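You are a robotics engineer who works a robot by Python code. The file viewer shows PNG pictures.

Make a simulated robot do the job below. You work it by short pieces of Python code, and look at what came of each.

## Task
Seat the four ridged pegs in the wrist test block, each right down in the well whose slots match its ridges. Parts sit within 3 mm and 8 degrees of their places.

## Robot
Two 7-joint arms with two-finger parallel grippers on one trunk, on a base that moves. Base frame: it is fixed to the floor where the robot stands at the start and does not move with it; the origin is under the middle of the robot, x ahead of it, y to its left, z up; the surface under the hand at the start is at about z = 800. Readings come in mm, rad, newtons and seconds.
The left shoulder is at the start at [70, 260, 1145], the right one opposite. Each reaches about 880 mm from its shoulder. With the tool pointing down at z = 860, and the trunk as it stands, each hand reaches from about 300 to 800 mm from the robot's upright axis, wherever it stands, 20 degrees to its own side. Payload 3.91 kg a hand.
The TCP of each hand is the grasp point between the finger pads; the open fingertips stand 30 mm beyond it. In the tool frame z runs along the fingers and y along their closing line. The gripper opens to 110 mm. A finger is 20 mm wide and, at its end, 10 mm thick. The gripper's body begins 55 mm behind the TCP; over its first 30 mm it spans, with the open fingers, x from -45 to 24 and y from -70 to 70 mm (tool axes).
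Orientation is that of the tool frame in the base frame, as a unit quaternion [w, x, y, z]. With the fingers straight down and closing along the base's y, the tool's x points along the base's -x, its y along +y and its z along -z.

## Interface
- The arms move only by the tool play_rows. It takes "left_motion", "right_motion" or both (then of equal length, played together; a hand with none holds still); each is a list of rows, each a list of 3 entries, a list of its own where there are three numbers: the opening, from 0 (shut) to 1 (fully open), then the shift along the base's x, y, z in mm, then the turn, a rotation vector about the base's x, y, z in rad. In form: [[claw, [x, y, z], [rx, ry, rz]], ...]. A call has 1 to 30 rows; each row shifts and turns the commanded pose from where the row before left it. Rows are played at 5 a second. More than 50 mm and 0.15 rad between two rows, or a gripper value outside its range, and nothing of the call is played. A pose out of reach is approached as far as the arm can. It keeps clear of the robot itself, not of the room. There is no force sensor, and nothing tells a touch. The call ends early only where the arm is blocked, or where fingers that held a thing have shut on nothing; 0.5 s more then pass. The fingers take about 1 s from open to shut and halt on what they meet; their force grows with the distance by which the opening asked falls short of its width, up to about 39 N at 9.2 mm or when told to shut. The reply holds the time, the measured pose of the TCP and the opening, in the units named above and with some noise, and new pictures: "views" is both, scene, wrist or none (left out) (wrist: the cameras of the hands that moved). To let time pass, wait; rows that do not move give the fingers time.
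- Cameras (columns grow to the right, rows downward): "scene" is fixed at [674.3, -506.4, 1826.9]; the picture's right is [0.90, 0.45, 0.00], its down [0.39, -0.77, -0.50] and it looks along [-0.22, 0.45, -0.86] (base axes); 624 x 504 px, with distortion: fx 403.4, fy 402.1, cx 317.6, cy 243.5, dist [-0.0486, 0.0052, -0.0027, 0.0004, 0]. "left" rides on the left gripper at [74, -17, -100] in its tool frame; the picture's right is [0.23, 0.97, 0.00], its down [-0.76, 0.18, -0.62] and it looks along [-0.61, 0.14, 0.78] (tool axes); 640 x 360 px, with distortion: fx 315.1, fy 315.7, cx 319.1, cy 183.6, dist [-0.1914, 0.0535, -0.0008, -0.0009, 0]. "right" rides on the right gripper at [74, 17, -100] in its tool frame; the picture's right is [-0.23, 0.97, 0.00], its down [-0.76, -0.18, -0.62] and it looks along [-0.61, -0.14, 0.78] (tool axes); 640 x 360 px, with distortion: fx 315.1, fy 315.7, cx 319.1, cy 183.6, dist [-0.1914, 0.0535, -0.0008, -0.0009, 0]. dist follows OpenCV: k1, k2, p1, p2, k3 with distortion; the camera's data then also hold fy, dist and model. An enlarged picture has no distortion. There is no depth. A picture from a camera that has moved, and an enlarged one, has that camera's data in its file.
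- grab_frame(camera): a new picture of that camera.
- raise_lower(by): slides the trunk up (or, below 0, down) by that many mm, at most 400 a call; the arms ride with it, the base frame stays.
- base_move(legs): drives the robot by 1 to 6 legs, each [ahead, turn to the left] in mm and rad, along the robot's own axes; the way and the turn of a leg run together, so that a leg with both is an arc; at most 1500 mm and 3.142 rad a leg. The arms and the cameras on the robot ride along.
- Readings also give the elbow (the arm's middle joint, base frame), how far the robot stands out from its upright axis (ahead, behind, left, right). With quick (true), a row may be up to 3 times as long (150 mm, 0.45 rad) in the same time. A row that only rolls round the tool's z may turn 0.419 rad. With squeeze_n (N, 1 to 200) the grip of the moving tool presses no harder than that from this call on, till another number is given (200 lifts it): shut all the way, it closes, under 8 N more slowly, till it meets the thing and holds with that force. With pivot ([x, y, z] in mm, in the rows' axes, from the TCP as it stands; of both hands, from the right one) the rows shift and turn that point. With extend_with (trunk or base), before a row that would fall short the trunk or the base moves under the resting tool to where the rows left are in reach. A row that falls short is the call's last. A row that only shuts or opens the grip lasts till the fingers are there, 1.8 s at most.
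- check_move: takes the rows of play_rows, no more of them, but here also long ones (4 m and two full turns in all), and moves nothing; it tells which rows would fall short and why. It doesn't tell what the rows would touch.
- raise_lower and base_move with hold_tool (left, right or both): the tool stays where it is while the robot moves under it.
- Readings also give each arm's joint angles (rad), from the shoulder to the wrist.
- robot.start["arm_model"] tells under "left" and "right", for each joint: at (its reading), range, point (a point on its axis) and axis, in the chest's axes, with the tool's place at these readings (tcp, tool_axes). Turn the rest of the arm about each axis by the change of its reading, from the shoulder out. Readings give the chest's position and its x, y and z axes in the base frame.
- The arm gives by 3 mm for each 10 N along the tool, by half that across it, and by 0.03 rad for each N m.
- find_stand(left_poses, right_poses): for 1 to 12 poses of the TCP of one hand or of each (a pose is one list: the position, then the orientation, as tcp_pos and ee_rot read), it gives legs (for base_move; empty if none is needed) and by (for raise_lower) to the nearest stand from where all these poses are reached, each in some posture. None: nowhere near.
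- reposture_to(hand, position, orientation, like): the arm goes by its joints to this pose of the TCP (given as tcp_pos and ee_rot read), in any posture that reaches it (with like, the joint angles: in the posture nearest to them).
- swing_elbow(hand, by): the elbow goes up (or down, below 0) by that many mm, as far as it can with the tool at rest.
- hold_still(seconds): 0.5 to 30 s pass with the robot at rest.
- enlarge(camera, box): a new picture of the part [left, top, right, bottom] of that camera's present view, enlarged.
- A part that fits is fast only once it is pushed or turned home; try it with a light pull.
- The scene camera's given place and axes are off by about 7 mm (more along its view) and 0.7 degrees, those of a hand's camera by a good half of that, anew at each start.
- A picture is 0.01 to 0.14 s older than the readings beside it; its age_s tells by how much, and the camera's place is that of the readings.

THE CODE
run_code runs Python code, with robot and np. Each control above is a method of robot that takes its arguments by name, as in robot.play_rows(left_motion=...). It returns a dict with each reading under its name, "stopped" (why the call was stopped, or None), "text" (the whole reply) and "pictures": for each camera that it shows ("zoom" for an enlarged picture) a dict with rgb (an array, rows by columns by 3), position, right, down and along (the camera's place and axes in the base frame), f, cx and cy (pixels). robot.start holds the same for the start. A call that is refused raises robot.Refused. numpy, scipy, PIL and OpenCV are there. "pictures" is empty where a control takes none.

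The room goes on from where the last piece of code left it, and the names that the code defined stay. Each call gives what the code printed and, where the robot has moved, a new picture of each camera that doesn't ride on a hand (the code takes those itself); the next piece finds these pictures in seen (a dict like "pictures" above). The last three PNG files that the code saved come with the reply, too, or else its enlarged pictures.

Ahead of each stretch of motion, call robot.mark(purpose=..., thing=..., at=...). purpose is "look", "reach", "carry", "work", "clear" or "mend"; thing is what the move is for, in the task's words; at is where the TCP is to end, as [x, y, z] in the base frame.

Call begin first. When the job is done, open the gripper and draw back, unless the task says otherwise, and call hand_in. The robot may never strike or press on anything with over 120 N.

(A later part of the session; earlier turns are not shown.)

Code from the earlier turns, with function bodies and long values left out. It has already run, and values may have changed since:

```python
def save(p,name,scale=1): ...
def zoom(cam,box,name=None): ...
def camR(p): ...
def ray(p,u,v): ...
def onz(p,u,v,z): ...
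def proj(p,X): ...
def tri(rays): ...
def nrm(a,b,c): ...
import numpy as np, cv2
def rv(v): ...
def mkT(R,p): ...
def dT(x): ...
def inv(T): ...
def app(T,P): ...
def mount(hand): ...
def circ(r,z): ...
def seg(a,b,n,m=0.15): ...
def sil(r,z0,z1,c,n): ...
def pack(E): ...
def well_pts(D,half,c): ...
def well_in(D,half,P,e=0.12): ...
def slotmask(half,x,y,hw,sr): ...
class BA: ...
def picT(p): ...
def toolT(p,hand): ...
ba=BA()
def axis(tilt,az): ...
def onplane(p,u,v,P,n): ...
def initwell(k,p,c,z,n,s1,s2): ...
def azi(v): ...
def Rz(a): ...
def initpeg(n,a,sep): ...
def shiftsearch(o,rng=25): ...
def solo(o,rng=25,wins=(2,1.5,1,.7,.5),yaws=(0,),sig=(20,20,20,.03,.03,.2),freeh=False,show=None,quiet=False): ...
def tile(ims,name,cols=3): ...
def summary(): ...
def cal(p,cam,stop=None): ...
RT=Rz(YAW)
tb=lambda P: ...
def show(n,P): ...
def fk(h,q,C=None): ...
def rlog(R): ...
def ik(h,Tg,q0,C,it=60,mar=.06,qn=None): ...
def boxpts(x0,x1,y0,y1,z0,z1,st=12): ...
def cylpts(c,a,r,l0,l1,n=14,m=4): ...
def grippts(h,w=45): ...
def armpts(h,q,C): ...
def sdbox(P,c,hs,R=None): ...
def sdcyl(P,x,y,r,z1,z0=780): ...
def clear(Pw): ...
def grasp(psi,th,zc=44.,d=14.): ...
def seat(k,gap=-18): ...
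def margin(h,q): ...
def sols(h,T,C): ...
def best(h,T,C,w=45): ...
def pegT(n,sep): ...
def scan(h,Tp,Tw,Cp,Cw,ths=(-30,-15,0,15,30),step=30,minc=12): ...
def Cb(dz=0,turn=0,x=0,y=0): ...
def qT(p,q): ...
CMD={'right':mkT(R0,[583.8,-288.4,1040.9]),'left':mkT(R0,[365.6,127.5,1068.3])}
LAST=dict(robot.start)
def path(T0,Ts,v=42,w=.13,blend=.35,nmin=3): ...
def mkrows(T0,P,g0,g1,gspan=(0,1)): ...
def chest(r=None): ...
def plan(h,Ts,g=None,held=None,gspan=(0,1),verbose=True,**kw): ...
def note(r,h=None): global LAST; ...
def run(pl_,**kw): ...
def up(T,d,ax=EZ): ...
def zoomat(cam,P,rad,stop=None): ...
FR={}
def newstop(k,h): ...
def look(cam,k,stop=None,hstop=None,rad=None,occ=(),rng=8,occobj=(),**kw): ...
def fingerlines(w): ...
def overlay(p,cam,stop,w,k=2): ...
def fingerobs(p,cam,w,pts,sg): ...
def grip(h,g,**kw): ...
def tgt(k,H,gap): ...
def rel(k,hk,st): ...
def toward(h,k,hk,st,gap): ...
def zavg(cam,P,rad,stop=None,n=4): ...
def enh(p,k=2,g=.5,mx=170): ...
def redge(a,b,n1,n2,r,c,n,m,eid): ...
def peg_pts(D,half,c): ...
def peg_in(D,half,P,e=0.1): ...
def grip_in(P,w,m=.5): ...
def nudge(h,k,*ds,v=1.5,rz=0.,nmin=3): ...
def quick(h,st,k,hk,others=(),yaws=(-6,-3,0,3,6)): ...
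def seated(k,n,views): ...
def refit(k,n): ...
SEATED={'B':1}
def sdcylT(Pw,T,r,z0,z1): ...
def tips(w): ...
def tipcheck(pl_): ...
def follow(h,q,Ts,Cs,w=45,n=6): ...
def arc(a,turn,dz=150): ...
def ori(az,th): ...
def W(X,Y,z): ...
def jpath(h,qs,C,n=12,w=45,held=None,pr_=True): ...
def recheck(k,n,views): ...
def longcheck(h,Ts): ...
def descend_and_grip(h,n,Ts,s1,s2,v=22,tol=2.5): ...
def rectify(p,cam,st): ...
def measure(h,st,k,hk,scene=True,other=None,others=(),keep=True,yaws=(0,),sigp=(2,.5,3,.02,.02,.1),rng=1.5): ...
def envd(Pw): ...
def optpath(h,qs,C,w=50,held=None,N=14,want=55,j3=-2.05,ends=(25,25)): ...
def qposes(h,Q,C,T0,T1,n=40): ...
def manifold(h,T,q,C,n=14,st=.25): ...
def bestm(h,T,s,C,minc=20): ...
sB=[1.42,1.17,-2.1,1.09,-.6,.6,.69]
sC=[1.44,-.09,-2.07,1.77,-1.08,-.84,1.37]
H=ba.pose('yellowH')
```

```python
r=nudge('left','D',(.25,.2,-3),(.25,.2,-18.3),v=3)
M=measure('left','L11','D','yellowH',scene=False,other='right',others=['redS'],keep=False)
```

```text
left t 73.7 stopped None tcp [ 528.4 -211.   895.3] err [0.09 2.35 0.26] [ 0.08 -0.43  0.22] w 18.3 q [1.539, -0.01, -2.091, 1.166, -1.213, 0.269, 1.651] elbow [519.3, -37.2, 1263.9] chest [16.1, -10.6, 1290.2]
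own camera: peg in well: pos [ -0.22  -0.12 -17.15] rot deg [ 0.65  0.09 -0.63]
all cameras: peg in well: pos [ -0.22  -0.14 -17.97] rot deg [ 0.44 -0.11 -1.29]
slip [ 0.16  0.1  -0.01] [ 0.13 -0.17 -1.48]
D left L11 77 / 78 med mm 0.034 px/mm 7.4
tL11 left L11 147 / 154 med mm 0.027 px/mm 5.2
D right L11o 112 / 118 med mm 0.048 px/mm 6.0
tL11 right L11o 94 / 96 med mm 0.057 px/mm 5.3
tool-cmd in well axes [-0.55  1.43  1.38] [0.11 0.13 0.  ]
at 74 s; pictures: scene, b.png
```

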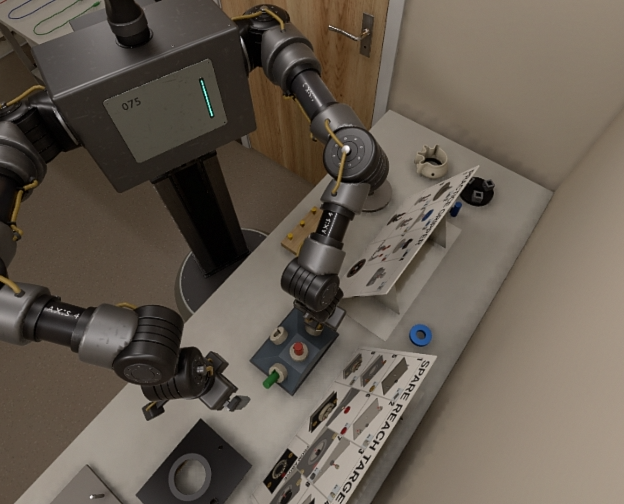

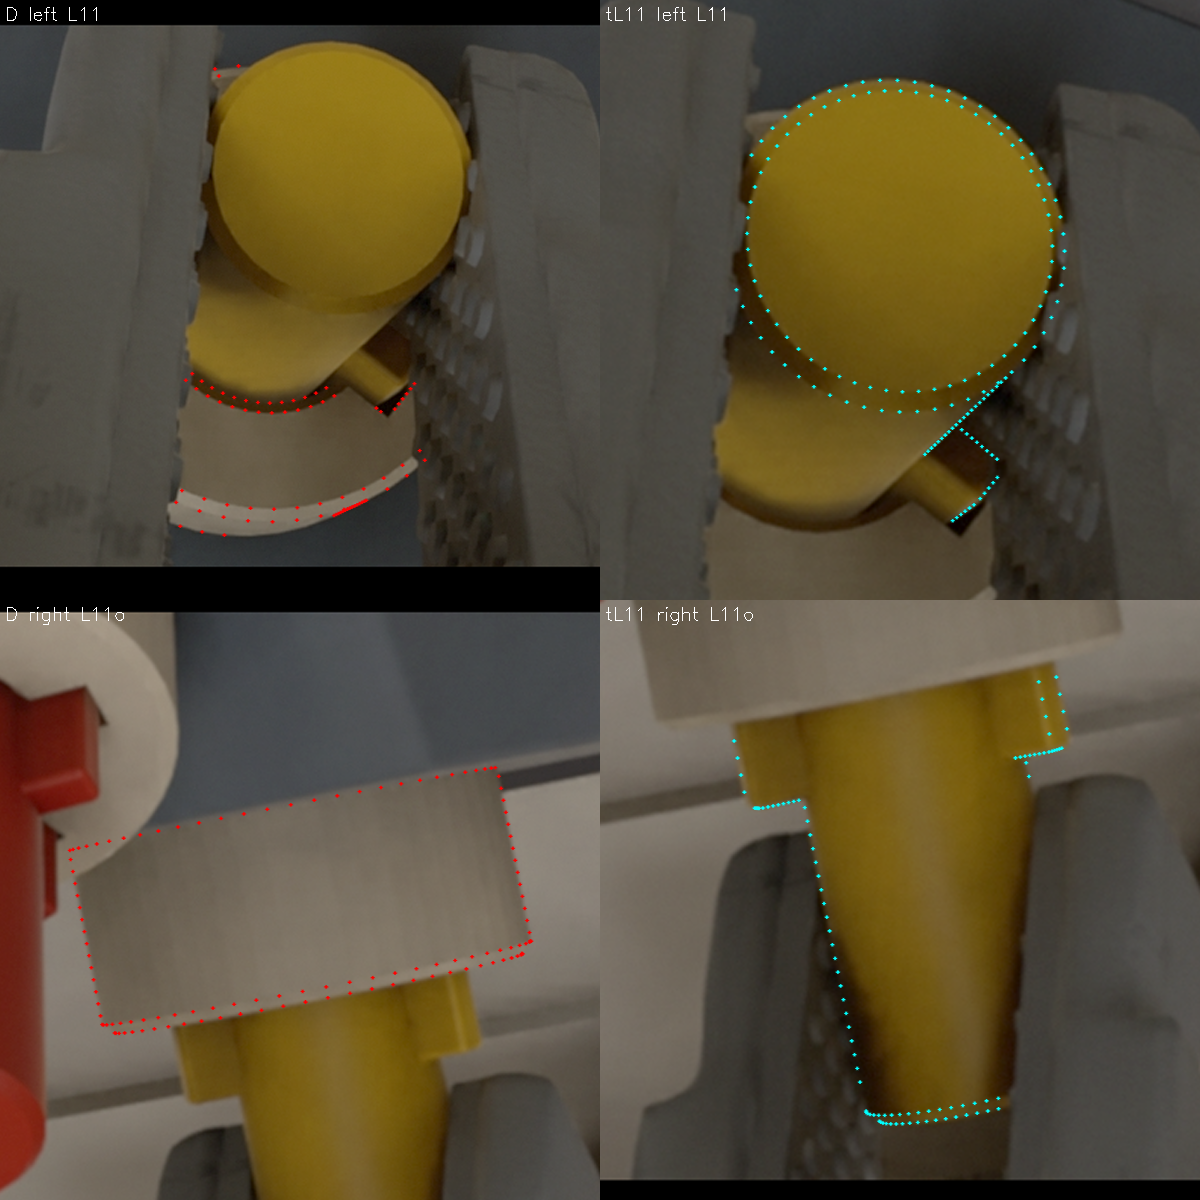

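```python
SEATED['D']=1; C1=chest(); ab=azi(ba.pose('blue')[:3,0]); print(ab)
for th in(-20,-27,-34):
    for az in(70,80,90,100):
        G=grasp(az-ab,th,44.5,15); Tb=ba.pose('blue')@G
        print(th,az,'%.0f %s'%clear(app(Tb,grippts('left',48))),bestm('left',Tb,sB,C1)[1][-20:],'| C %.0f %s'%clear(app(seat('C')@G,grippts('left',45))),bestm('left',seat('C')@G,sC,C1)[1][-22:],'|',bestm('left',seat('C',30)@G,sC,C1)[1],tb((seat('C')@G)[:3,2]),'corner %.1f'%app(G,[10,0,30])[2])
```

```text
109.22136495448535
-20 70 36 s1 16] m 0.48 arm 34 s1 | C 32 wellC .12] m 0.22 arm 161 s1 | [ 1.58 -0.25 -2.08  1.78 -1.3  -0.57  1.36] m 0.15 arm 195 stand [ 0.46 -0.19 -0.87] corner 27.0
-20 80 33 s1 39] m 0.49 arm 35 s1 | C 32 wellC ] m 0.24 arm 156 stand | [ 1.55 -0.24 -2.07  1.81 -1.33 -0.67  1.55] m 0.14 arm 186 stand [ 0.49 -0.23 -0.84] corner 27.0
-20 90 22 s1 61] m 0.49 arm 42 s1 | C 32 wellC ] m 0.25 arm 145 stand | [ 1.57 -0.26 -2.13  1.84 -1.3  -0.72  1.77] m 0.14 arm 178 stand [ 0.52 -0.27 -0.81] corner 27.0
-20 100 13 s1 82] m 0.47 arm 42 s1 | C 32 wellC ] m 0.24 arm 137 stand | [ 1.53 -0.27 -2.13  1.85 -1.37 -0.81  2.  ] m 0.09 arm 171 stand [ 0.56 -0.3  -0.77] corner 27.0
-27 70 45 beige 06] m 0.49 arm 49 s1 | C 31 wellC .97] m 0.33 arm 152 s1 | [ 1.56 -0.13 -2.02  1.82 -1.19 -0.57  1.19] m 0.27 arm 184 s1 [ 0.36 -0.25 -0.9 ] corner 26.6
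-27 80 42 beige 37] m 0.50 arm 51 s1 | C 31 wellC ] m 0.34 arm 144 stand | [ 1.52 -0.11 -2.01  1.86 -1.2  -0.69  1.36] m 0.27 arm 171 stand [ 0.4  -0.31 -0.86] corner 26.6
-27 90 31 s1 6 ] m 0.52 arm 59 s1 | C 31 wellC ] m 0.37 arm 130 stand | [ 1.54 -0.13 -2.08  1.9  -1.16 -0.79  1.57] m 0.27 arm 159 stand [ 0.44 -0.36 -0.82] corner 26.6
-27 100 20 s1 82] m 0.52 arm 64 s1 | C 31 wellC ] m 0.39 arm 118 stand | [ 1.5  -0.13 -2.08  1.92 -1.21 -0.91  1.77] m 0.25 arm 148 stand [ 0.49 -0.4  -0.77] corner 26.6
-34 70 38 bdisc 07] m 0.39 arm 38 s1 | C 29 wellC .84] m 0.42 arm 145 s1 | [ 1.57 -0.05 -2.03  1.84 -1.02 -0.51  1.05] m 0.36 arm 177 stand [ 0.26 -0.31 -0.92] corner 26.5
-34 80 36 beige 37] m 0.51 arm 64 s1 | C 29 wellC ] m 0.44 arm 135 stand | [ 1.53 -0.01 -2.02  1.89 -0.99 -0.66  1.17] m 0.39 arm 160 stand [ 0.3  -0.38 -0.87] corner 26.5
-34 90 30 beige 67] m 0.49 arm 79 s1 | C 29 wellC ] m 0.48 arm 119 stand | [ 1.49  0.02 -2.02  1.94 -0.97 -0.81  1.3 ] m 0.42 arm 143 stand [ 0.35 -0.45 -0.82] corner 26.5
-34 100 14 beige  m 0.49 arm 82 beige | C 29 wellC ] m 0.54 arm 106 stand | [ 1.45  0.03 -2.02  1.97 -0.96 -0.96  1.43] m 0.43 arm 128 stand [ 0.41 -0.5  -0.76] corner 26.5
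at 74 s; pictures: none, as the robot has not moved
```

```python
Gb=grasp(76-ab,-28,46,15); Tb=ba.pose('blue')@Gb; Tb0=up(Tb,-62,Tb[:3,2])
Tl=up(CMD['left'],1,RT@np.array([0,6,52.]))
robot.mark(purpose='clear',thing='yellow ridged peg',at=Tl[:3,3].tolist())
grip('left',.44)
q0=ik('left',Tl,LAST['left_joint angles'],C1,mar=.02); q1=bestm('left',Tb0,sB,C1)[0]
qa=ik('left',mkT(ori(85,0),W(490,50,1020)),[1.75,.56,-2.05,2.08,-1.14,-.07,1.6],C1); qb=ik('left',mkT(ori(80,-15),W(500,430,1000)),[1.8,1.4,-2.05,1.9,-1.14,.2,.7],C1); print(qa,qb)
Q=optpath('left',[q0,qa,qb,q1],C1,w=50,j3=-2.1,ends=(25,45),want=60)
TsB=[Tl]+qposes('left',Q,C1,Tl,Tb0)
p_=plan('left',TsB,v=40); tipcheck(p_)
```

```text
left t 74.5 stopped None tcp [ 527.8 -213.6  895.2] err [-0.51 -0.25  0.16] [ 0.01 -0.01  0.01] w 48.3 q [1.536, -0.014, -2.093, 1.154, -1.211, 0.274, 1.644] elbow [520.6, -41.5, 1260.8] chest [15.8, -11.9, 1290.4]
[ 1.84  0.54 -1.99  2.2  -1.22  0.03  2.06] [ 1.93  1.72 -1.98  1.89 -1.41  0.16  0.55]
[ 1.63  0.03 -2.04  1.27 -1.27  0.3   1.68] [ 559. -104.  947.] z [-0.11  0.13 -0.99] camaz 85 29 pegD
[ 1.68  0.19 -1.99  1.56 -1.25  0.28  1.68] [532. -61. 969.] z [-0.16  0.1  -0.98] camaz 78 34 s1
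[ 1.71  0.36 -1.97  1.77 -1.23  0.26  1.65] [516. -13. 983.] z [-0.19  0.06 -0.98] camaz 74 52 s1
[ 1.73  0.54 -1.96  1.93 -1.21  0.24  1.61] [505.  39. 993.] z [-0.22  0.01 -0.98] camaz 73 58 s1b
[ 1.75  0.72 -1.97  2.03 -1.2   0.23  1.54] [503.  93. 998.] z [-0.24 -0.05 -0.97] camaz 75 61 s1b
[ 1.76  0.91 -1.98  2.09 -1.2   0.23  1.46] [ 502.  147. 1001.] z [-0.24 -0.11 -0.96] camaz 78 62 s1b
[ 1.77  1.09 -1.98  2.1  -1.21  0.24  1.37] [ 500.  201. 1001.] z [-0.24 -0.17 -0.95] camaz 83 63 s1b
[ 1.77  1.27 -1.98  2.07 -1.24  0.27  1.26] [499. 254. 999.] z [-0.23 -0.24 -0.94] camaz 88 62 s1b
[ 1.77  1.41 -1.97  2.   -1.27  0.31  1.15] [499. 305. 996.] z [-0.22 -0.3  -0.93] camaz 94 59 s1b
[ 1.76  1.51 -1.97  1.88 -1.29  0.35  1.02] [503. 354. 989.] z [-0.19 -0.35 -0.92] camaz 99 63 s1
[ 1.73  1.56 -1.96  1.72 -1.29  0.41  0.88] [512. 397. 980.] z [-0.17 -0.4  -0.9 ] camaz 103 59 s1
[ 1.69  1.53 -1.97  1.53 -1.28  0.48  0.72] [531. 432. 971.] z [-0.15 -0.43 -0.89] camaz 104 58 s1
[ 1.62  1.45 -1.99  1.33 -1.24  0.57  0.55] [561. 451. 959.] z [-0.12 -0.44 -0.89] camaz 101 59 s1
[ 1.55  1.34 -2.    1.12 -1.19  0.68  0.36] [597. 459. 945.] z [-0.1  -0.46 -0.88] camaz 94 59 beige
[ 1.47  1.21 -2.02  0.89 -1.14  0.79  0.17] [634. 460. 929.] z [-0.07 -0.47 -0.88] camaz 86 56 s1
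[ 1.38  1.07 -2.04  0.65 -1.09  0.92 -0.01] [670. 454. 914.] z [-0.03 -0.47 -0.88] camaz 76 55 bdisc
22 rows; clear: 14pegD 35pegD 29s1 38s1 49s1b 54s1b 58s1b 59s1b 60s1b 60s1b 59s1b 59s1b 59s1b 62s1 56s1 57s1 63s1 66s1 62s1 59beige 59s1 58s1 q [ 1.49  1.11 -2.25  0.79 -0.85  0.95  0.21]
every row is in reach
tips 8pegD 13pegD 33s1 39s1 54s1 62stand 64stand 66stand 67stand 66stand 70stand 73s1b 72s1b 69disc 62s1 51s1 52s1 57s1 51beige 53bdisc 51bdisc 51bdisc
at 75 s; pictures: scene
```

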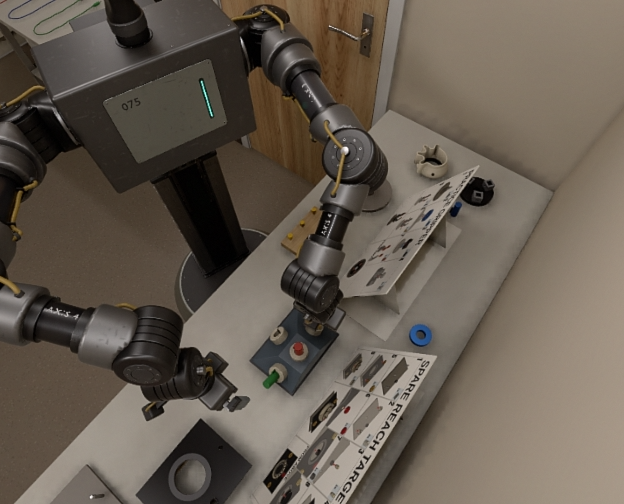

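```python
p_=plan('left',TsB,v=34,verbose=False)
robot.mark(purpose='reach',thing='blue ridged peg',at=Tb[:3,3].tolist())
r=run(p_); p=newstop('L12','left'); save(p,'a.png',2); ba.sig['st_L12'][:]=[1.5,1.5,1.5,.004,.004,.004]
o=look('left','blue','L12',rad=36,rng=8); ba.solve(it=3); ba.desc('blue'); print(ba.x['st_L12']); ba.show([o],'c.png',1,600)
print(clear(armpts('left',np.array(LAST['left_joint angles']),chest())))
p=newstop('R25','right'); ba.sig['st_R25'][:]=[1.5,1.5,1.5,.004,.004,.004]
new=[look('right','C','R25',quiet=True),look('right','B','R25',quiet=True,occobj=[('greenS',None)])]; ba.solve(it=2)
ba.newobj('yellowS','peg',seat('D',-17.3)@mkT(rv(np.radians([0,-3.5,0])),[0,0,0]),hk='yellow',sig=(2,2,4,.05,.05,.05))
recheck('D','yellowS',[('scene',None),('right','R25')])
```

```text
left t 80.2 stopped None tcp [745.1 321.2 913.3] err [ 1.26  1.92 -0.34] [-0.19  0.21 -0.03] w 48.3 q [1.475, 1.1, -2.229, 0.768, -0.883, 0.962, 0.176] elbow [535.0, 364.6, 1250.7] chest [17.4, -10.3, 1288.3]
    cam [1.23 1.43 0.03] [-0.19  0.21 -0.19]
    read [ 1.26  1.92 -0.34] [-0.19  0.21 -0.03]
    fk [ 1.23  2.12 -1.1 ] [-0.19  0.23 -0.13]
blue left L12 294 / 299 med mm 0.053 px/mm 4.3
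blue p [734.7  283.44 799.85] z [-0.0018, -0.0002, 1.0] tilt 0.11 az -174.83 x [-0.331, 0.944, -0.0] xaz 109.33 sep 105.0 sd [0.15 0.09 0.19 0.07 0.11 0.24]
blue p [735.01 284.25 799.71] z [0.0, -0.0, 1.0] tilt 0.00 az -41.75 x [-0.331, 0.944, 0.0] xaz 109.31 sep 105.0 sd [0.51 0.48 0.45 0.01 0.01 0.18]
[ 0.78  0.27 -0.19  0.   -0.   -0.  ]
(np.float64(98.81577061743043), 's1')
    cam [-0.34  0.2  -0.4 ] [-0.28  0.41  0.09]
    read [-1.1  0.6 -0.2] [-0.33  0.44 -0.02]
    fk [-0.48  1.06 -1.08] [-0.21  0.35  0.07]
yellowS in D [ -0.66  -0.35 -18.12] [ 0.   -0.22  0.26]
yellowS scene None 199 / 201 med mm 0.032 px/mm 5.8
yellowS right R25 142 / 142 med mm 0.073 px/mm 4.7
off at foot 0.75, at middle 0.85 mm; angle 0.34
at 80 s; pictures: scene, a.png, c.png, b.png
```

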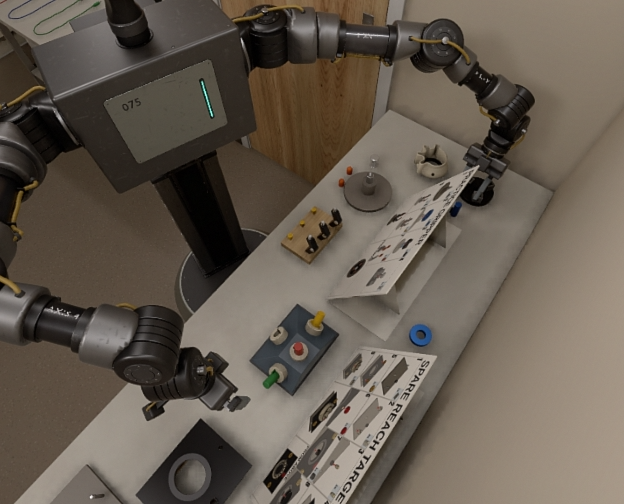

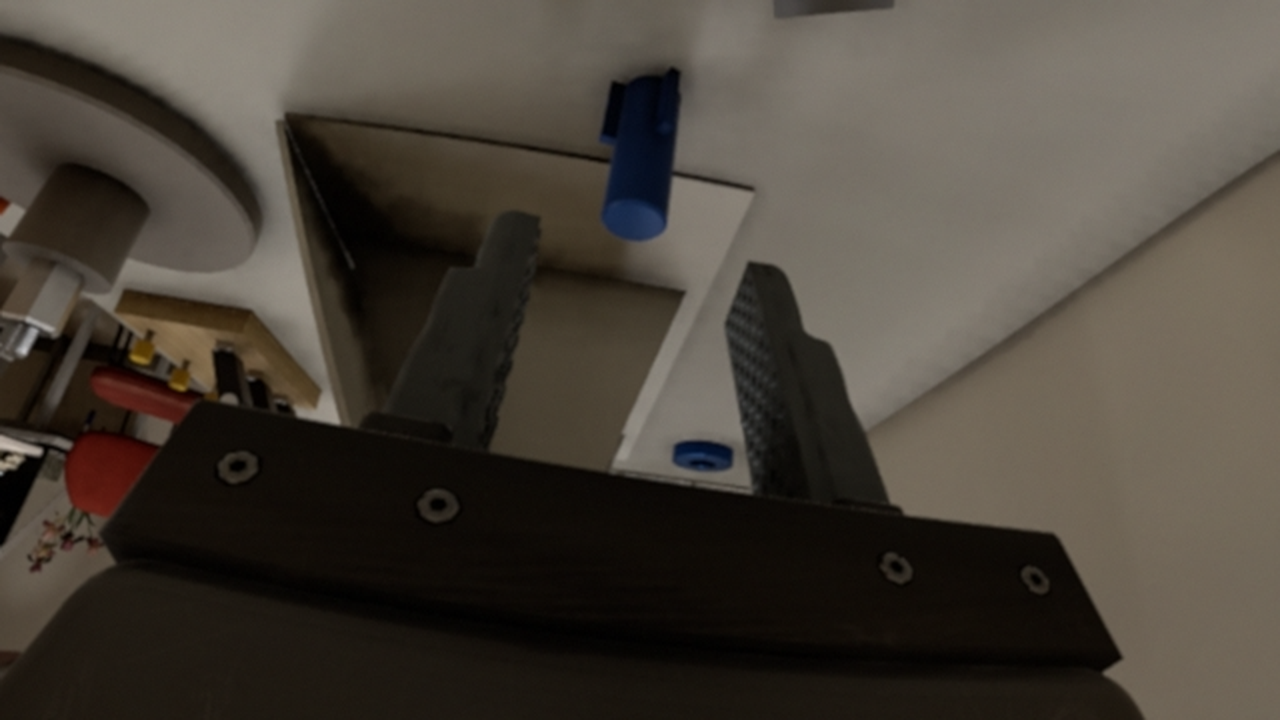

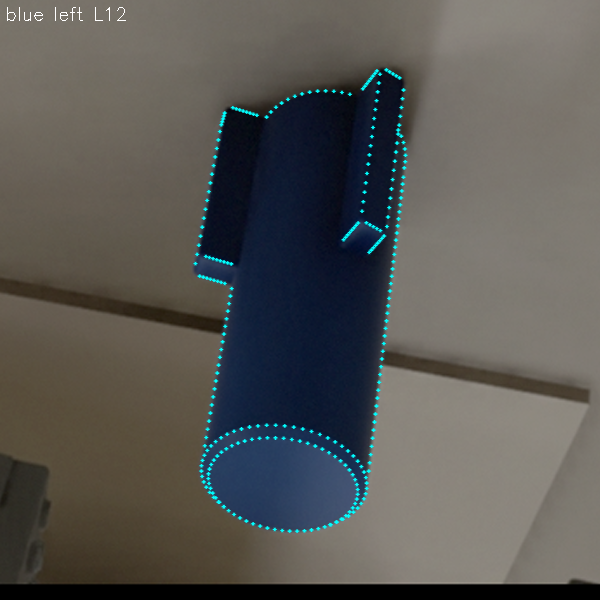

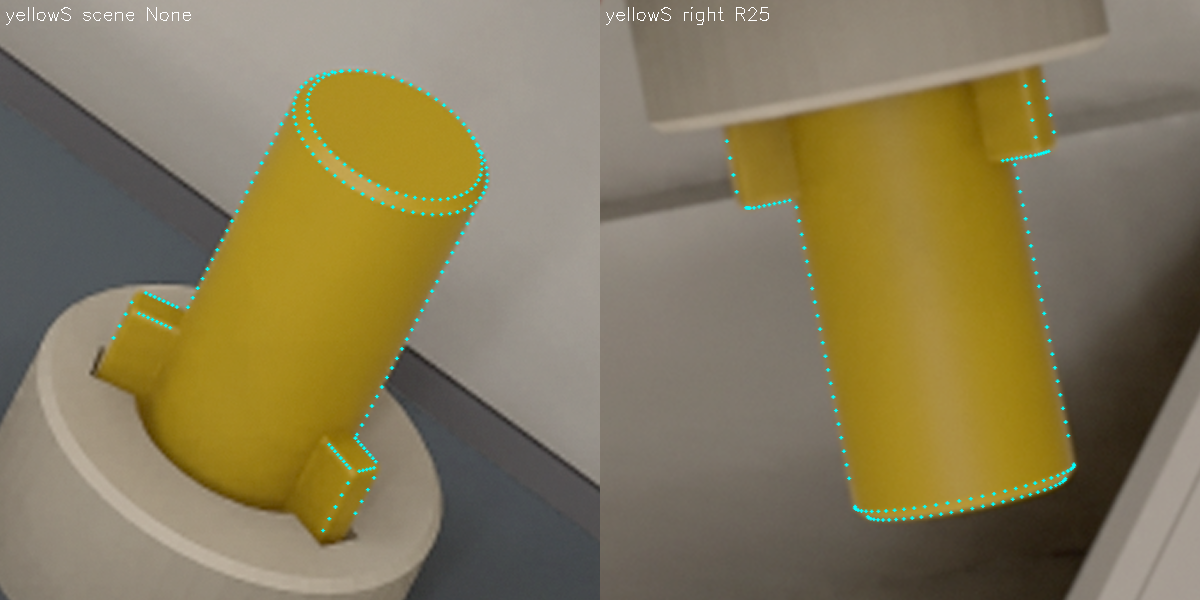

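```python
Tb=up(ba.pose('blue')@Gb,-.6,ba.tool('L12')[:3,3]-CMD['left'][:3,3]); Tb=up(Tb,.5)
p_=plan('left',[Tb],v=22); tipcheck(p_)
r=run(p_); p=newstop('L13','left'); ba.sig['st_L13'][:]=[1.5,1.5,1.5,.004,.004,.004]
o=look('left','blue','L13',rad=36,rng=6); Tt=inv(ba.tool('L13'))@o['soloT']; d=app(Tt,[0,0,46]); cz=app(inv(Tt),[10,0,30])[2]; print('grasp point in tool',d,'corner',cz); ims=[o['soloimg']]
if np.hypot(d[0],d[1])<2.2 and cz>27:
    grip('left',0); p=newstop('L14','left')
    ba.newobj('blueH','peg',Tt,hk='blue',held=True,sig=(5,5,5,.1,.1,.2))
    o=look('left','blueH','L14',rad=34,rng=3,yaws=(-6,-3,0,3,6)); ba.obj['blueH']['T']=o['soloT']; ba.obs.pop(); ims.append(o['soloimg'])
save(p,'a.png',2); tile(ims,'b.png')
```

```text
6 rows; clear: 56s1 52s1 47s1 44s1 43s1 43s1 q [ 1.31  1.08 -2.08  0.82 -0.76  0.85  0.28]
every row is in reach
tips 49bdisc 48bdisc 48bdisc 38table 30table 26table
left t 81.6 stopped None tcp [737.3 289.3 857.9] err [ 1.24 -0.88 -1.73] [-0.08  0.25 -0.21] w 48.3 q [1.297, 1.059, -2.084, 0.784, -0.77, 0.88, 0.265] elbow [537.1, 351.3, 1218.4] chest [17.4, -10.4, 1288.3]
    cam [ 1.57 -0.32 -0.81] [-0.17  0.31 -0.36]
    read [ 1.24 -0.88 -1.73] [-0.08  0.25 -0.21]
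    fk [ 2.32 -1.23 -1.59] [-0.25  0.28 -0.25]
blue left L13 278 / 291 med mm 0.061 px/mm 4.4
blue p [733.49 284.31 800.02] z [-0.0002, 0.0026, 1.0] tilt 0.15 az 93.66 x [-0.327, 0.945, -0.003] xaz 109.09 sep 105.0 sd [0.14 0.08 0.11 0.09 0.14 0.28]
grasp point in tool [ 0.77 -1.78 14.32] corner 27.809547850986373
left t 82.6 stopped None tcp [738.7 290.1 857.9] err [ 2.64 -0.08 -1.73] [ 0.03 -0.08 -0.14] w 18.0 q [1.295, 1.065, -2.077, 0.791, -0.768, 0.867, 0.264] elbow [538.2, 354.7, 1220.5] chest [17.4, -10.4, 1288.3]
    cam [ 1.93  0.01 -1.26] [ 0.02 -0.15 -0.14]
    read [ 2.64 -0.08 -1.73] [ 0.03 -0.08 -0.14]
    fk [ 2.57  0.44 -2.16] [-0.02 -0.12 -0.16]
blueH left L14 217 / 243 med mm 0.062 px/mm 4.6
blueH p [21.22 -0.47 55.32] z [-0.4685, -0.0004, -0.8835] tilt 152.06 az -179.95 x [0.737, -0.551, -0.391] xaz -36.79 sep 105.0 sd [0.14 0.09 0.14 0.09 0.19 0.27]
at 83 s; pictures: scene, a.png, b.png
```

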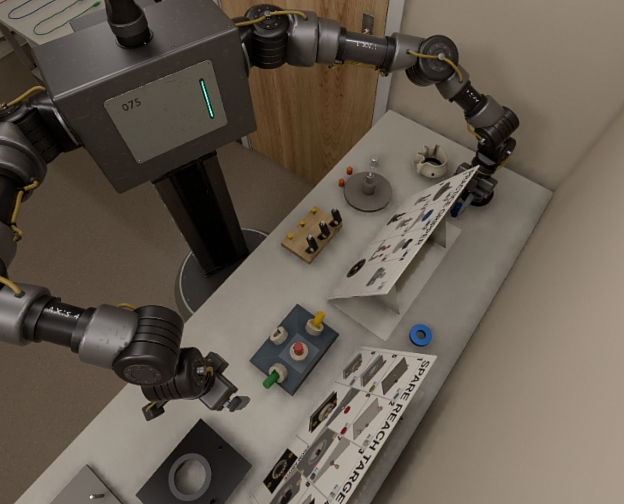

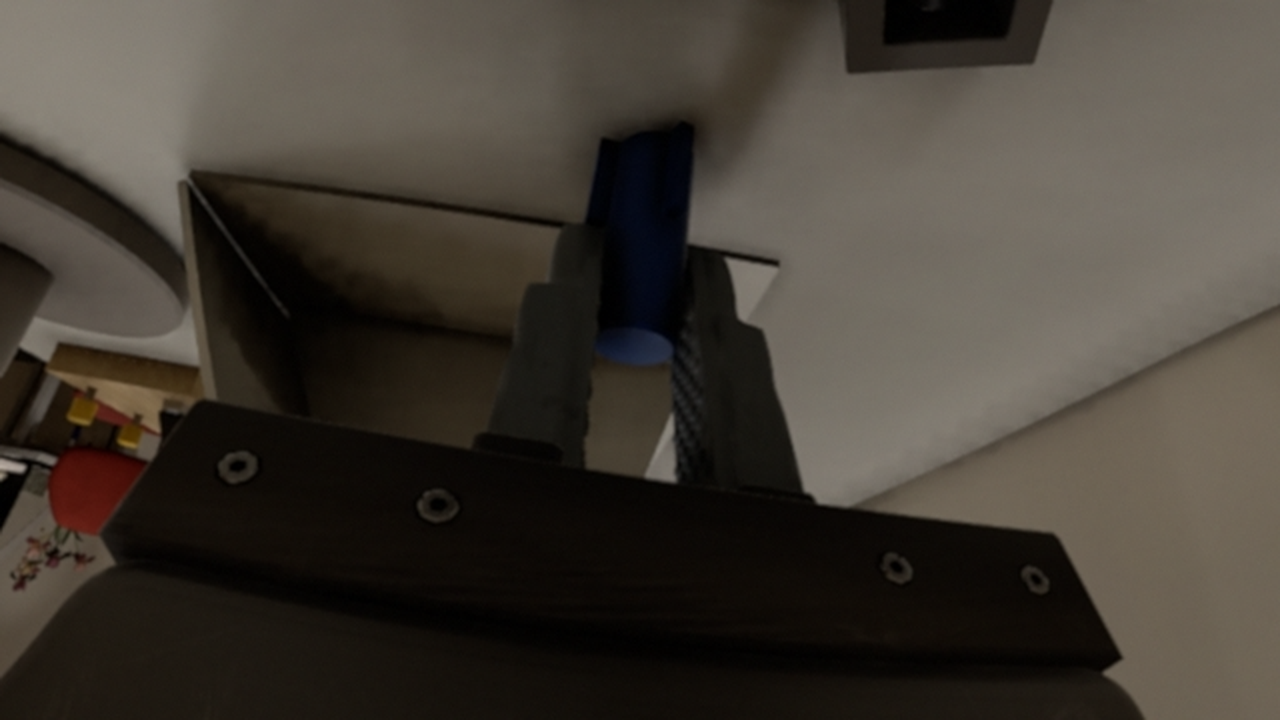

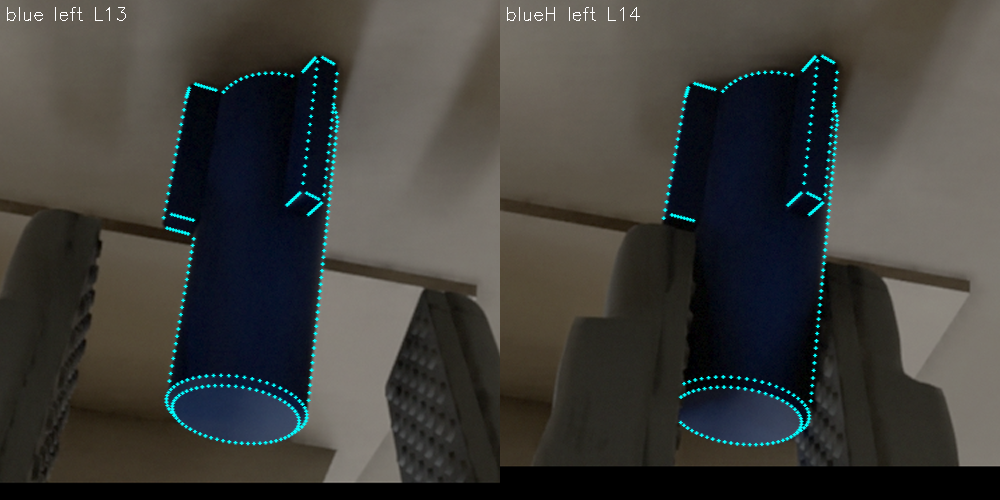

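```python
H=ba.pose('blueH'); C1=chest()
Tl=up(CMD['left'],1,RT@np.array([-5,14,60.])); Tc1=up(tgt('C',H,32),1,RT@np.array([0,8,0.]))
q0=ik('left',Tl,LAST['left_joint angles'],C1,mar=.02); q1=bestm('left',Tc1,sC,C1)[0]
Q2=optpath('left',[q0,Q[11]+[.1,0,0,0,0,0,0],Q[7],Q[3],q1],C1,w=20,held=H,j3=-2.1,ends=(35,25),want=58)
TsC=[Tl]+qposes('left',Q2,C1,Tl,Tc1)+[tgt('C',H,14),tgt('C',H,4)]
p_=plan('left',TsC,held=H,v=37); tipcheck(p_)
r=longcheck('left',TsC[::2]+[tgt('C',H,-21)])
RP=np.vstack([armpts('right',np.array(LAST['right_joint angles']),C1),app(CMD['right'],grippts('right',110))])
LP=np.vstack([armpts('left',q1,C1),app(tgt('C',H,-18),grippts('left',50))]); print('to right arm',np.linalg.norm(RP[:,None]-LP[None],axis=2).min())
```

```text
[ 1.51  1.17 -2.14  0.93 -0.94  0.82  0.2 ] [663. 438. 920.] z [-0.03 -0.47 -0.88] camaz 76 43 bdisc
[ 1.63  1.32 -2.07  1.12 -1.09  0.66  0.28] [631. 452. 953.] z [-0.02 -0.45 -0.89] camaz 84 50 s1
[ 1.74  1.46 -2.01  1.31 -1.22  0.53  0.37] [597. 459. 981.] z [-0.01 -0.43 -0.9 ] camaz 88 55 s1
[ 1.8   1.57 -1.97  1.51 -1.29  0.42  0.47] [564. 448. 994.] z [-0.01 -0.41 -0.91] camaz 89 57 s1
[ 1.83  1.63 -1.95  1.71 -1.3   0.34  0.58] [538. 420. 999.] z [-0.01 -0.39 -0.92] camaz 87 55 s1
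[ 1.84  1.61 -1.95  1.89 -1.26  0.26  0.68] [ 525.  377. 1000.] z [-0.02 -0.36 -0.93] camaz 82 58 s1
[ 1.82  1.54 -1.97  2.05 -1.2   0.18  0.77] [ 518.  326. 1000.] z [-0.01 -0.33 -0.94] camaz 74 60 s1b
[ 1.8   1.42 -1.99  2.16 -1.13  0.08  0.86] [514. 270. 998.] z [-0.   -0.3  -0.95] camaz 66 61 s1
[ 1.78  1.26 -2.    2.24 -1.07 -0.03  0.94] [511. 213. 996.] z [ 0.01 -0.28 -0.96] camaz 59 60 s1
[ 1.76  1.08 -2.01  2.29 -1.03 -0.13  1.01] [506. 155. 992.] z [ 0.04 -0.27 -0.96] camaz 51 60 s1
[ 1.73  0.88 -2.01  2.3  -1.01 -0.24  1.08] [500.  96. 988.] z [ 0.08 -0.26 -0.96] camaz 44 61 s1
[ 1.72  0.67 -2.01  2.28 -1.01 -0.33  1.15] [492.  38. 982.] z [ 0.12 -0.26 -0.96] camaz 38 58 stand
[ 1.69  0.46 -2.02  2.24 -1.03 -0.42  1.21] [480. -20. 972.] z [ 0.17 -0.26 -0.95] camaz 32 58 stand
[ 1.67  0.26 -2.03  2.16 -1.05 -0.5   1.26] [466. -76. 959.] z [ 0.23 -0.27 -0.94] camaz 28 48 pegD
[ 1.64  0.06 -2.05  2.04 -1.08 -0.57  1.3 ] [ 451. -132.  943.] z [ 0.29 -0.28 -0.91] camaz 25 46 wellC
[ 1.6  -0.13 -2.07  1.89 -1.12 -0.62  1.33] [ 436. -187.  926.] z [ 0.37 -0.29 -0.88] camaz 23 32 wellC
27 rows; clear: 10table 34table 43s1 53s1 54s1 56s1 56s1 55s1 58s1 60s1 61s1b 61s1 60s1 60s1 60s1 61s1 62s1 63s1 55stand 58stand 55pegD 47pegD 51wellC 33wellC 30wellC 12wellC 4wellC q [ 1.52 -0.08 -2.04  1.79 -1.09 -0.64  1.17]
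every row is in reach
tips 37table 58bdisc 54s1 45s1 53s1 55s1 56s1 62s1 66s1 66s1b 68s1b 70s1b 71s1b 73stand 69stand 65stand 60stand 54stand 50stand 62stand 76pegD 71pegD 75wellC 61wellC 58wellC 40wellC 32wellC
every row is in reach
to right arm 127.72713430606257
at 83 s; pictures: scene
```

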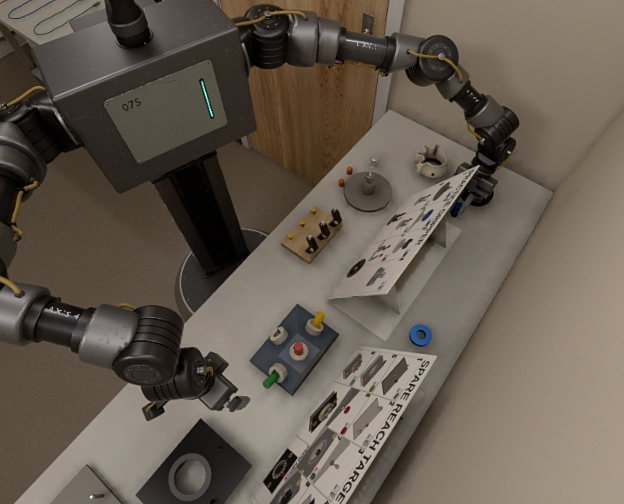

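```python
robot.mark(purpose='carry',thing='blue ridged peg',at=tgt('C',H,-18)[:3,3].tolist())
r=run(p_)
M=measure('left','L15','C','blueH',scene=True,other='right',others=['redS']); save(FR['L15'],'a.png',2)
```

```text
left t 88.5 stopped None tcp [ 412.  -277.1  905.9] err [ 1.12  0.11 -0.3 ] [ 0.   -0.1  -0.32] w 18.6 q [1.485, -0.063, -2.025, 1.773, -1.096, -0.66, 1.126] elbow [502.8, -53.8, 1249.8] chest [16.7, -11.4, 1296.3]
own camera: peg in well: pos [ 0.04 -1.54  3.09] rot deg [-0.16 -0.13  0.28]
all cameras: peg in well: pos [ 0.19 -1.55  3.24] rot deg [-0.11  0.11 -0.19]
slip [ 0.09 -0.11 -0.02] [0.06 0.   0.21]
C left L15 201 / 211 med mm 0.023 px/mm 6.6
tL15 left L15 222 / 231 med mm 0.089 px/mm 5.5
C right L15o 195 / 200 med mm 0.029 px/mm 6.0
tL15 right L15o 139 / 139 med mm 0.107 px/mm 5.0
tL15 scene None 180 / 180 med mm 0.077 px/mm 6.0
tool-cmd in well axes [ 0.18 -1.31 -0.75] [-0.16  0.11 -0.39]
at 89 s; pictures: scene, b.png, a.png
```

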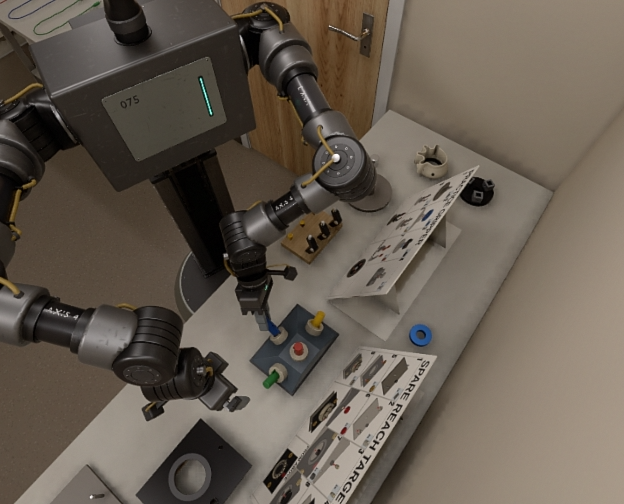

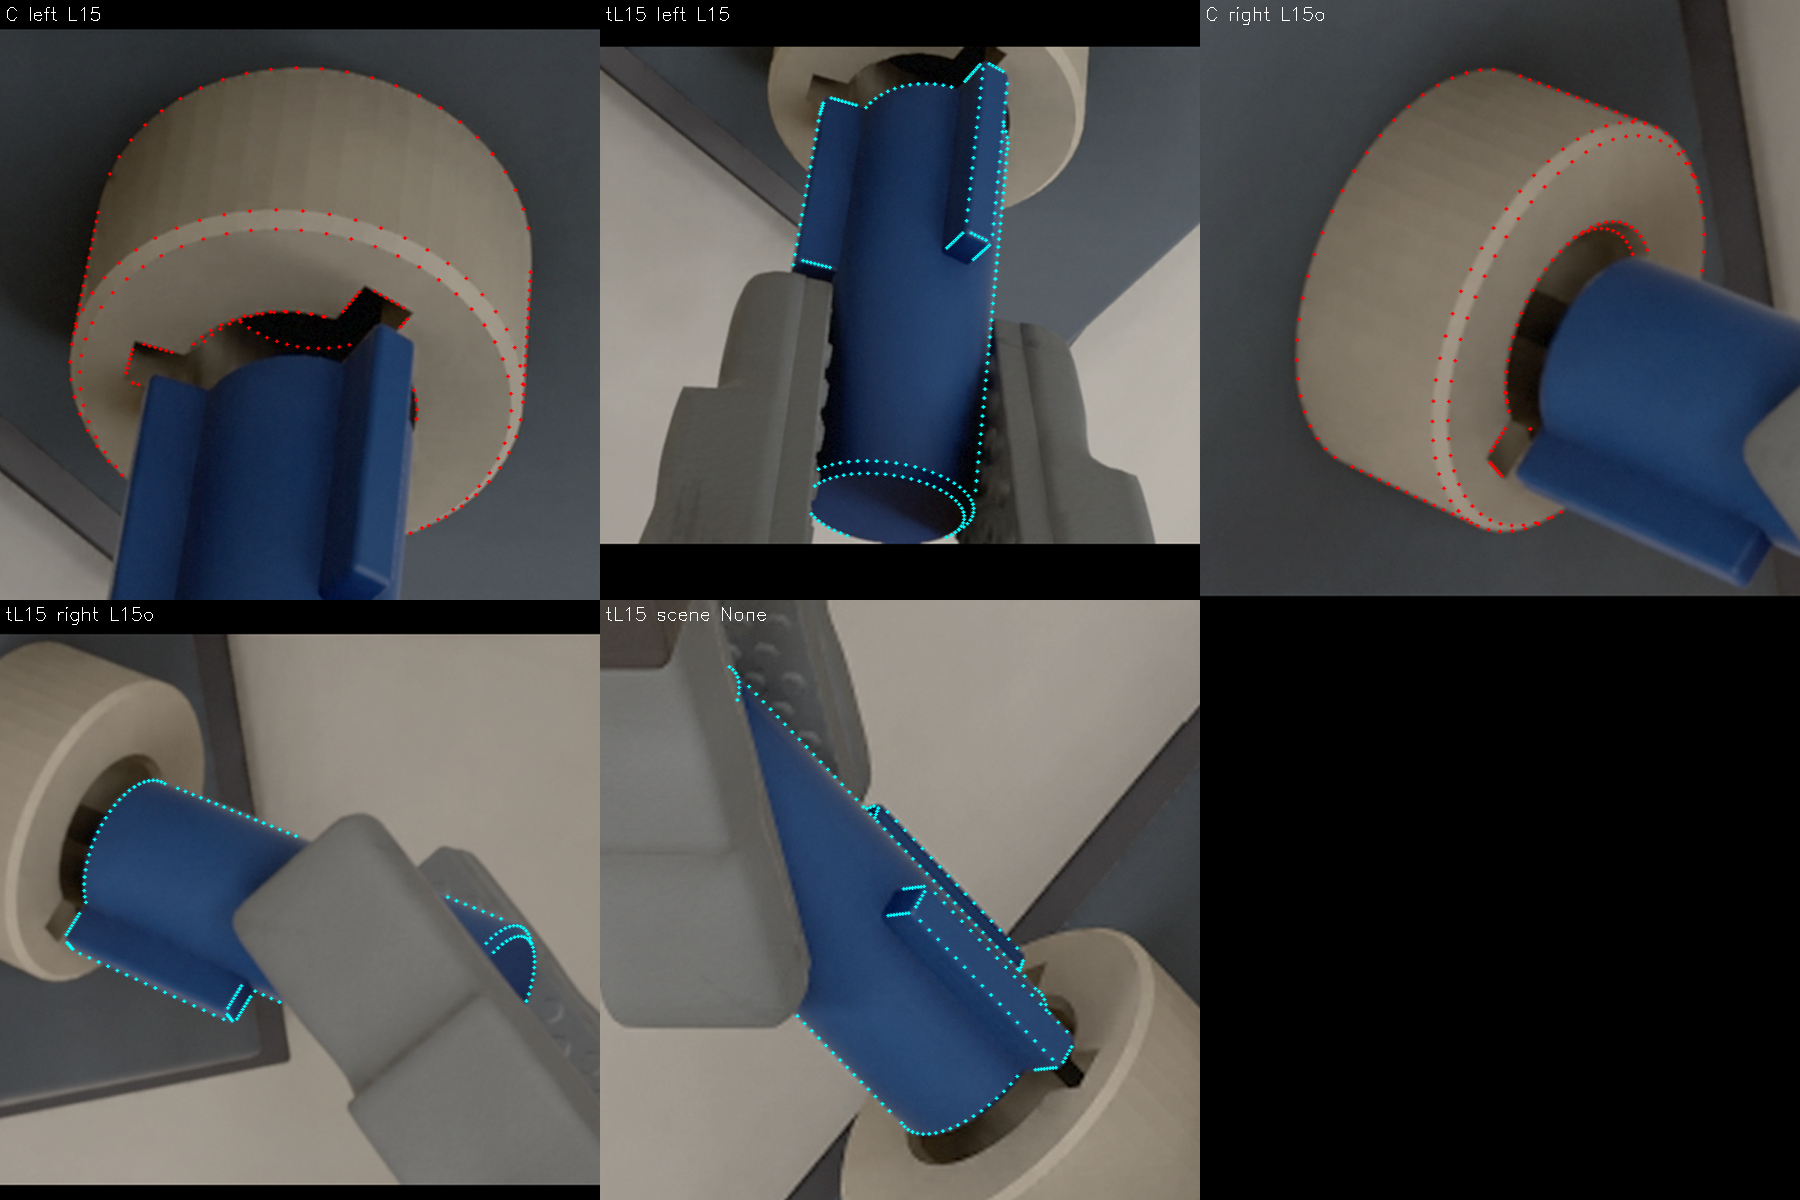

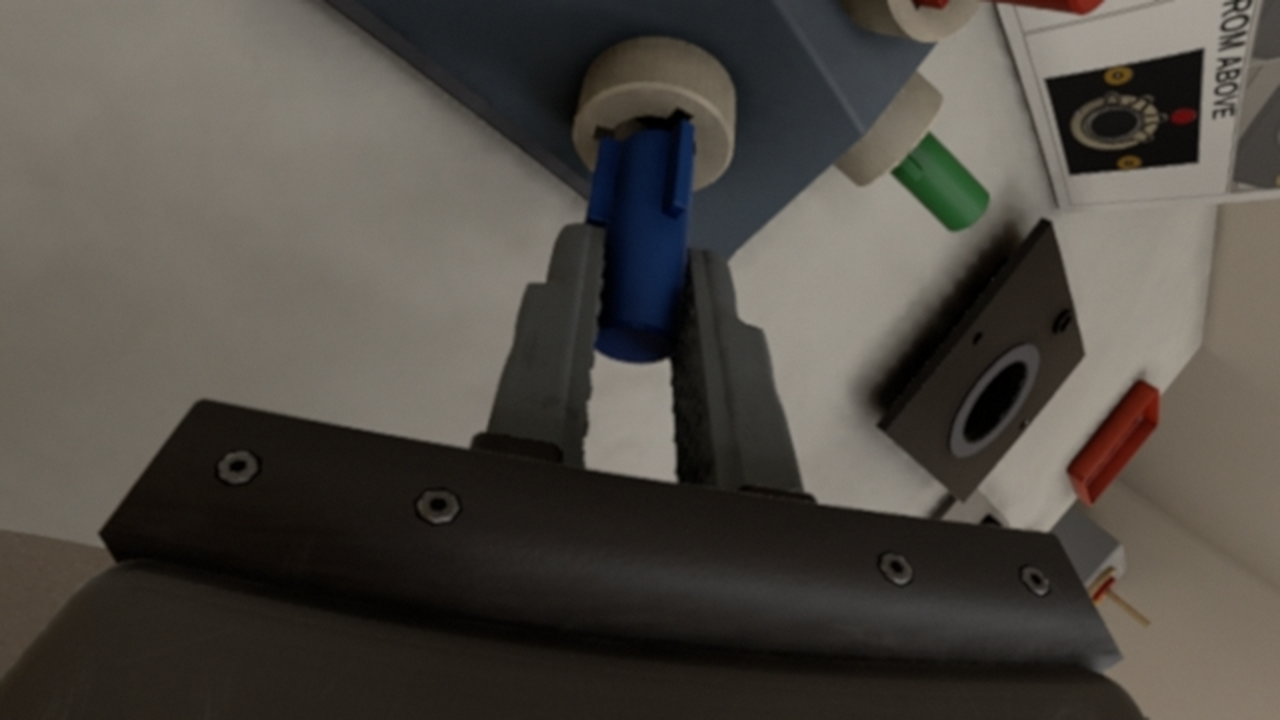

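```python
robot.mark(purpose='work',thing='blue ridged peg into its well',at=tgt('C',H,-18)[:3,3].tolist())
r=nudge('left','C',(-.15,1.5,-2.4),v=1.5)
M=measure('left','L16','C','blueH',scene=True,other='right',others=['redS'])
```

```text
left t 89.7 stopped None tcp [ 413.  -277.2  902.9] err [ 1.42 -0.17 -0.56] [ 0.08  0.05 -0.22] w 18.6 q [1.48, -0.059, -2.028, 1.77, -1.089, -0.663, 1.119] elbow [503.4, -50.2, 1247.1] chest [17.1, -11.2, 1296.3]
own camera: peg in well: pos [0.69 0.32 0.98] rot deg [-0.19 -0.07  0.35]
all cameras: peg in well: pos [0.8  0.32 1.09] rot deg [-0.09  0.15 -0.15]
slip [-0.04 -0.07 -0.01] [-0.1   0.03  0.07]
C left L16 210 / 210 med mm 0.023 px/mm 6.6
tL16 left L16 213 / 232 med mm 0.080 px/mm 5.5
C right L16o 195 / 198 med mm 0.025 px/mm 6.0
tL16 right L16o 139 / 139 med mm 0.101 px/mm 4.9
tL16 scene None 178 / 178 med mm 0.077 px/mm 5.9
tool-cmd in well axes [ 0.98 -0.99 -0.48] [-0.05  0.11 -0.42]
at 90 s; pictures: scene, b.png
```

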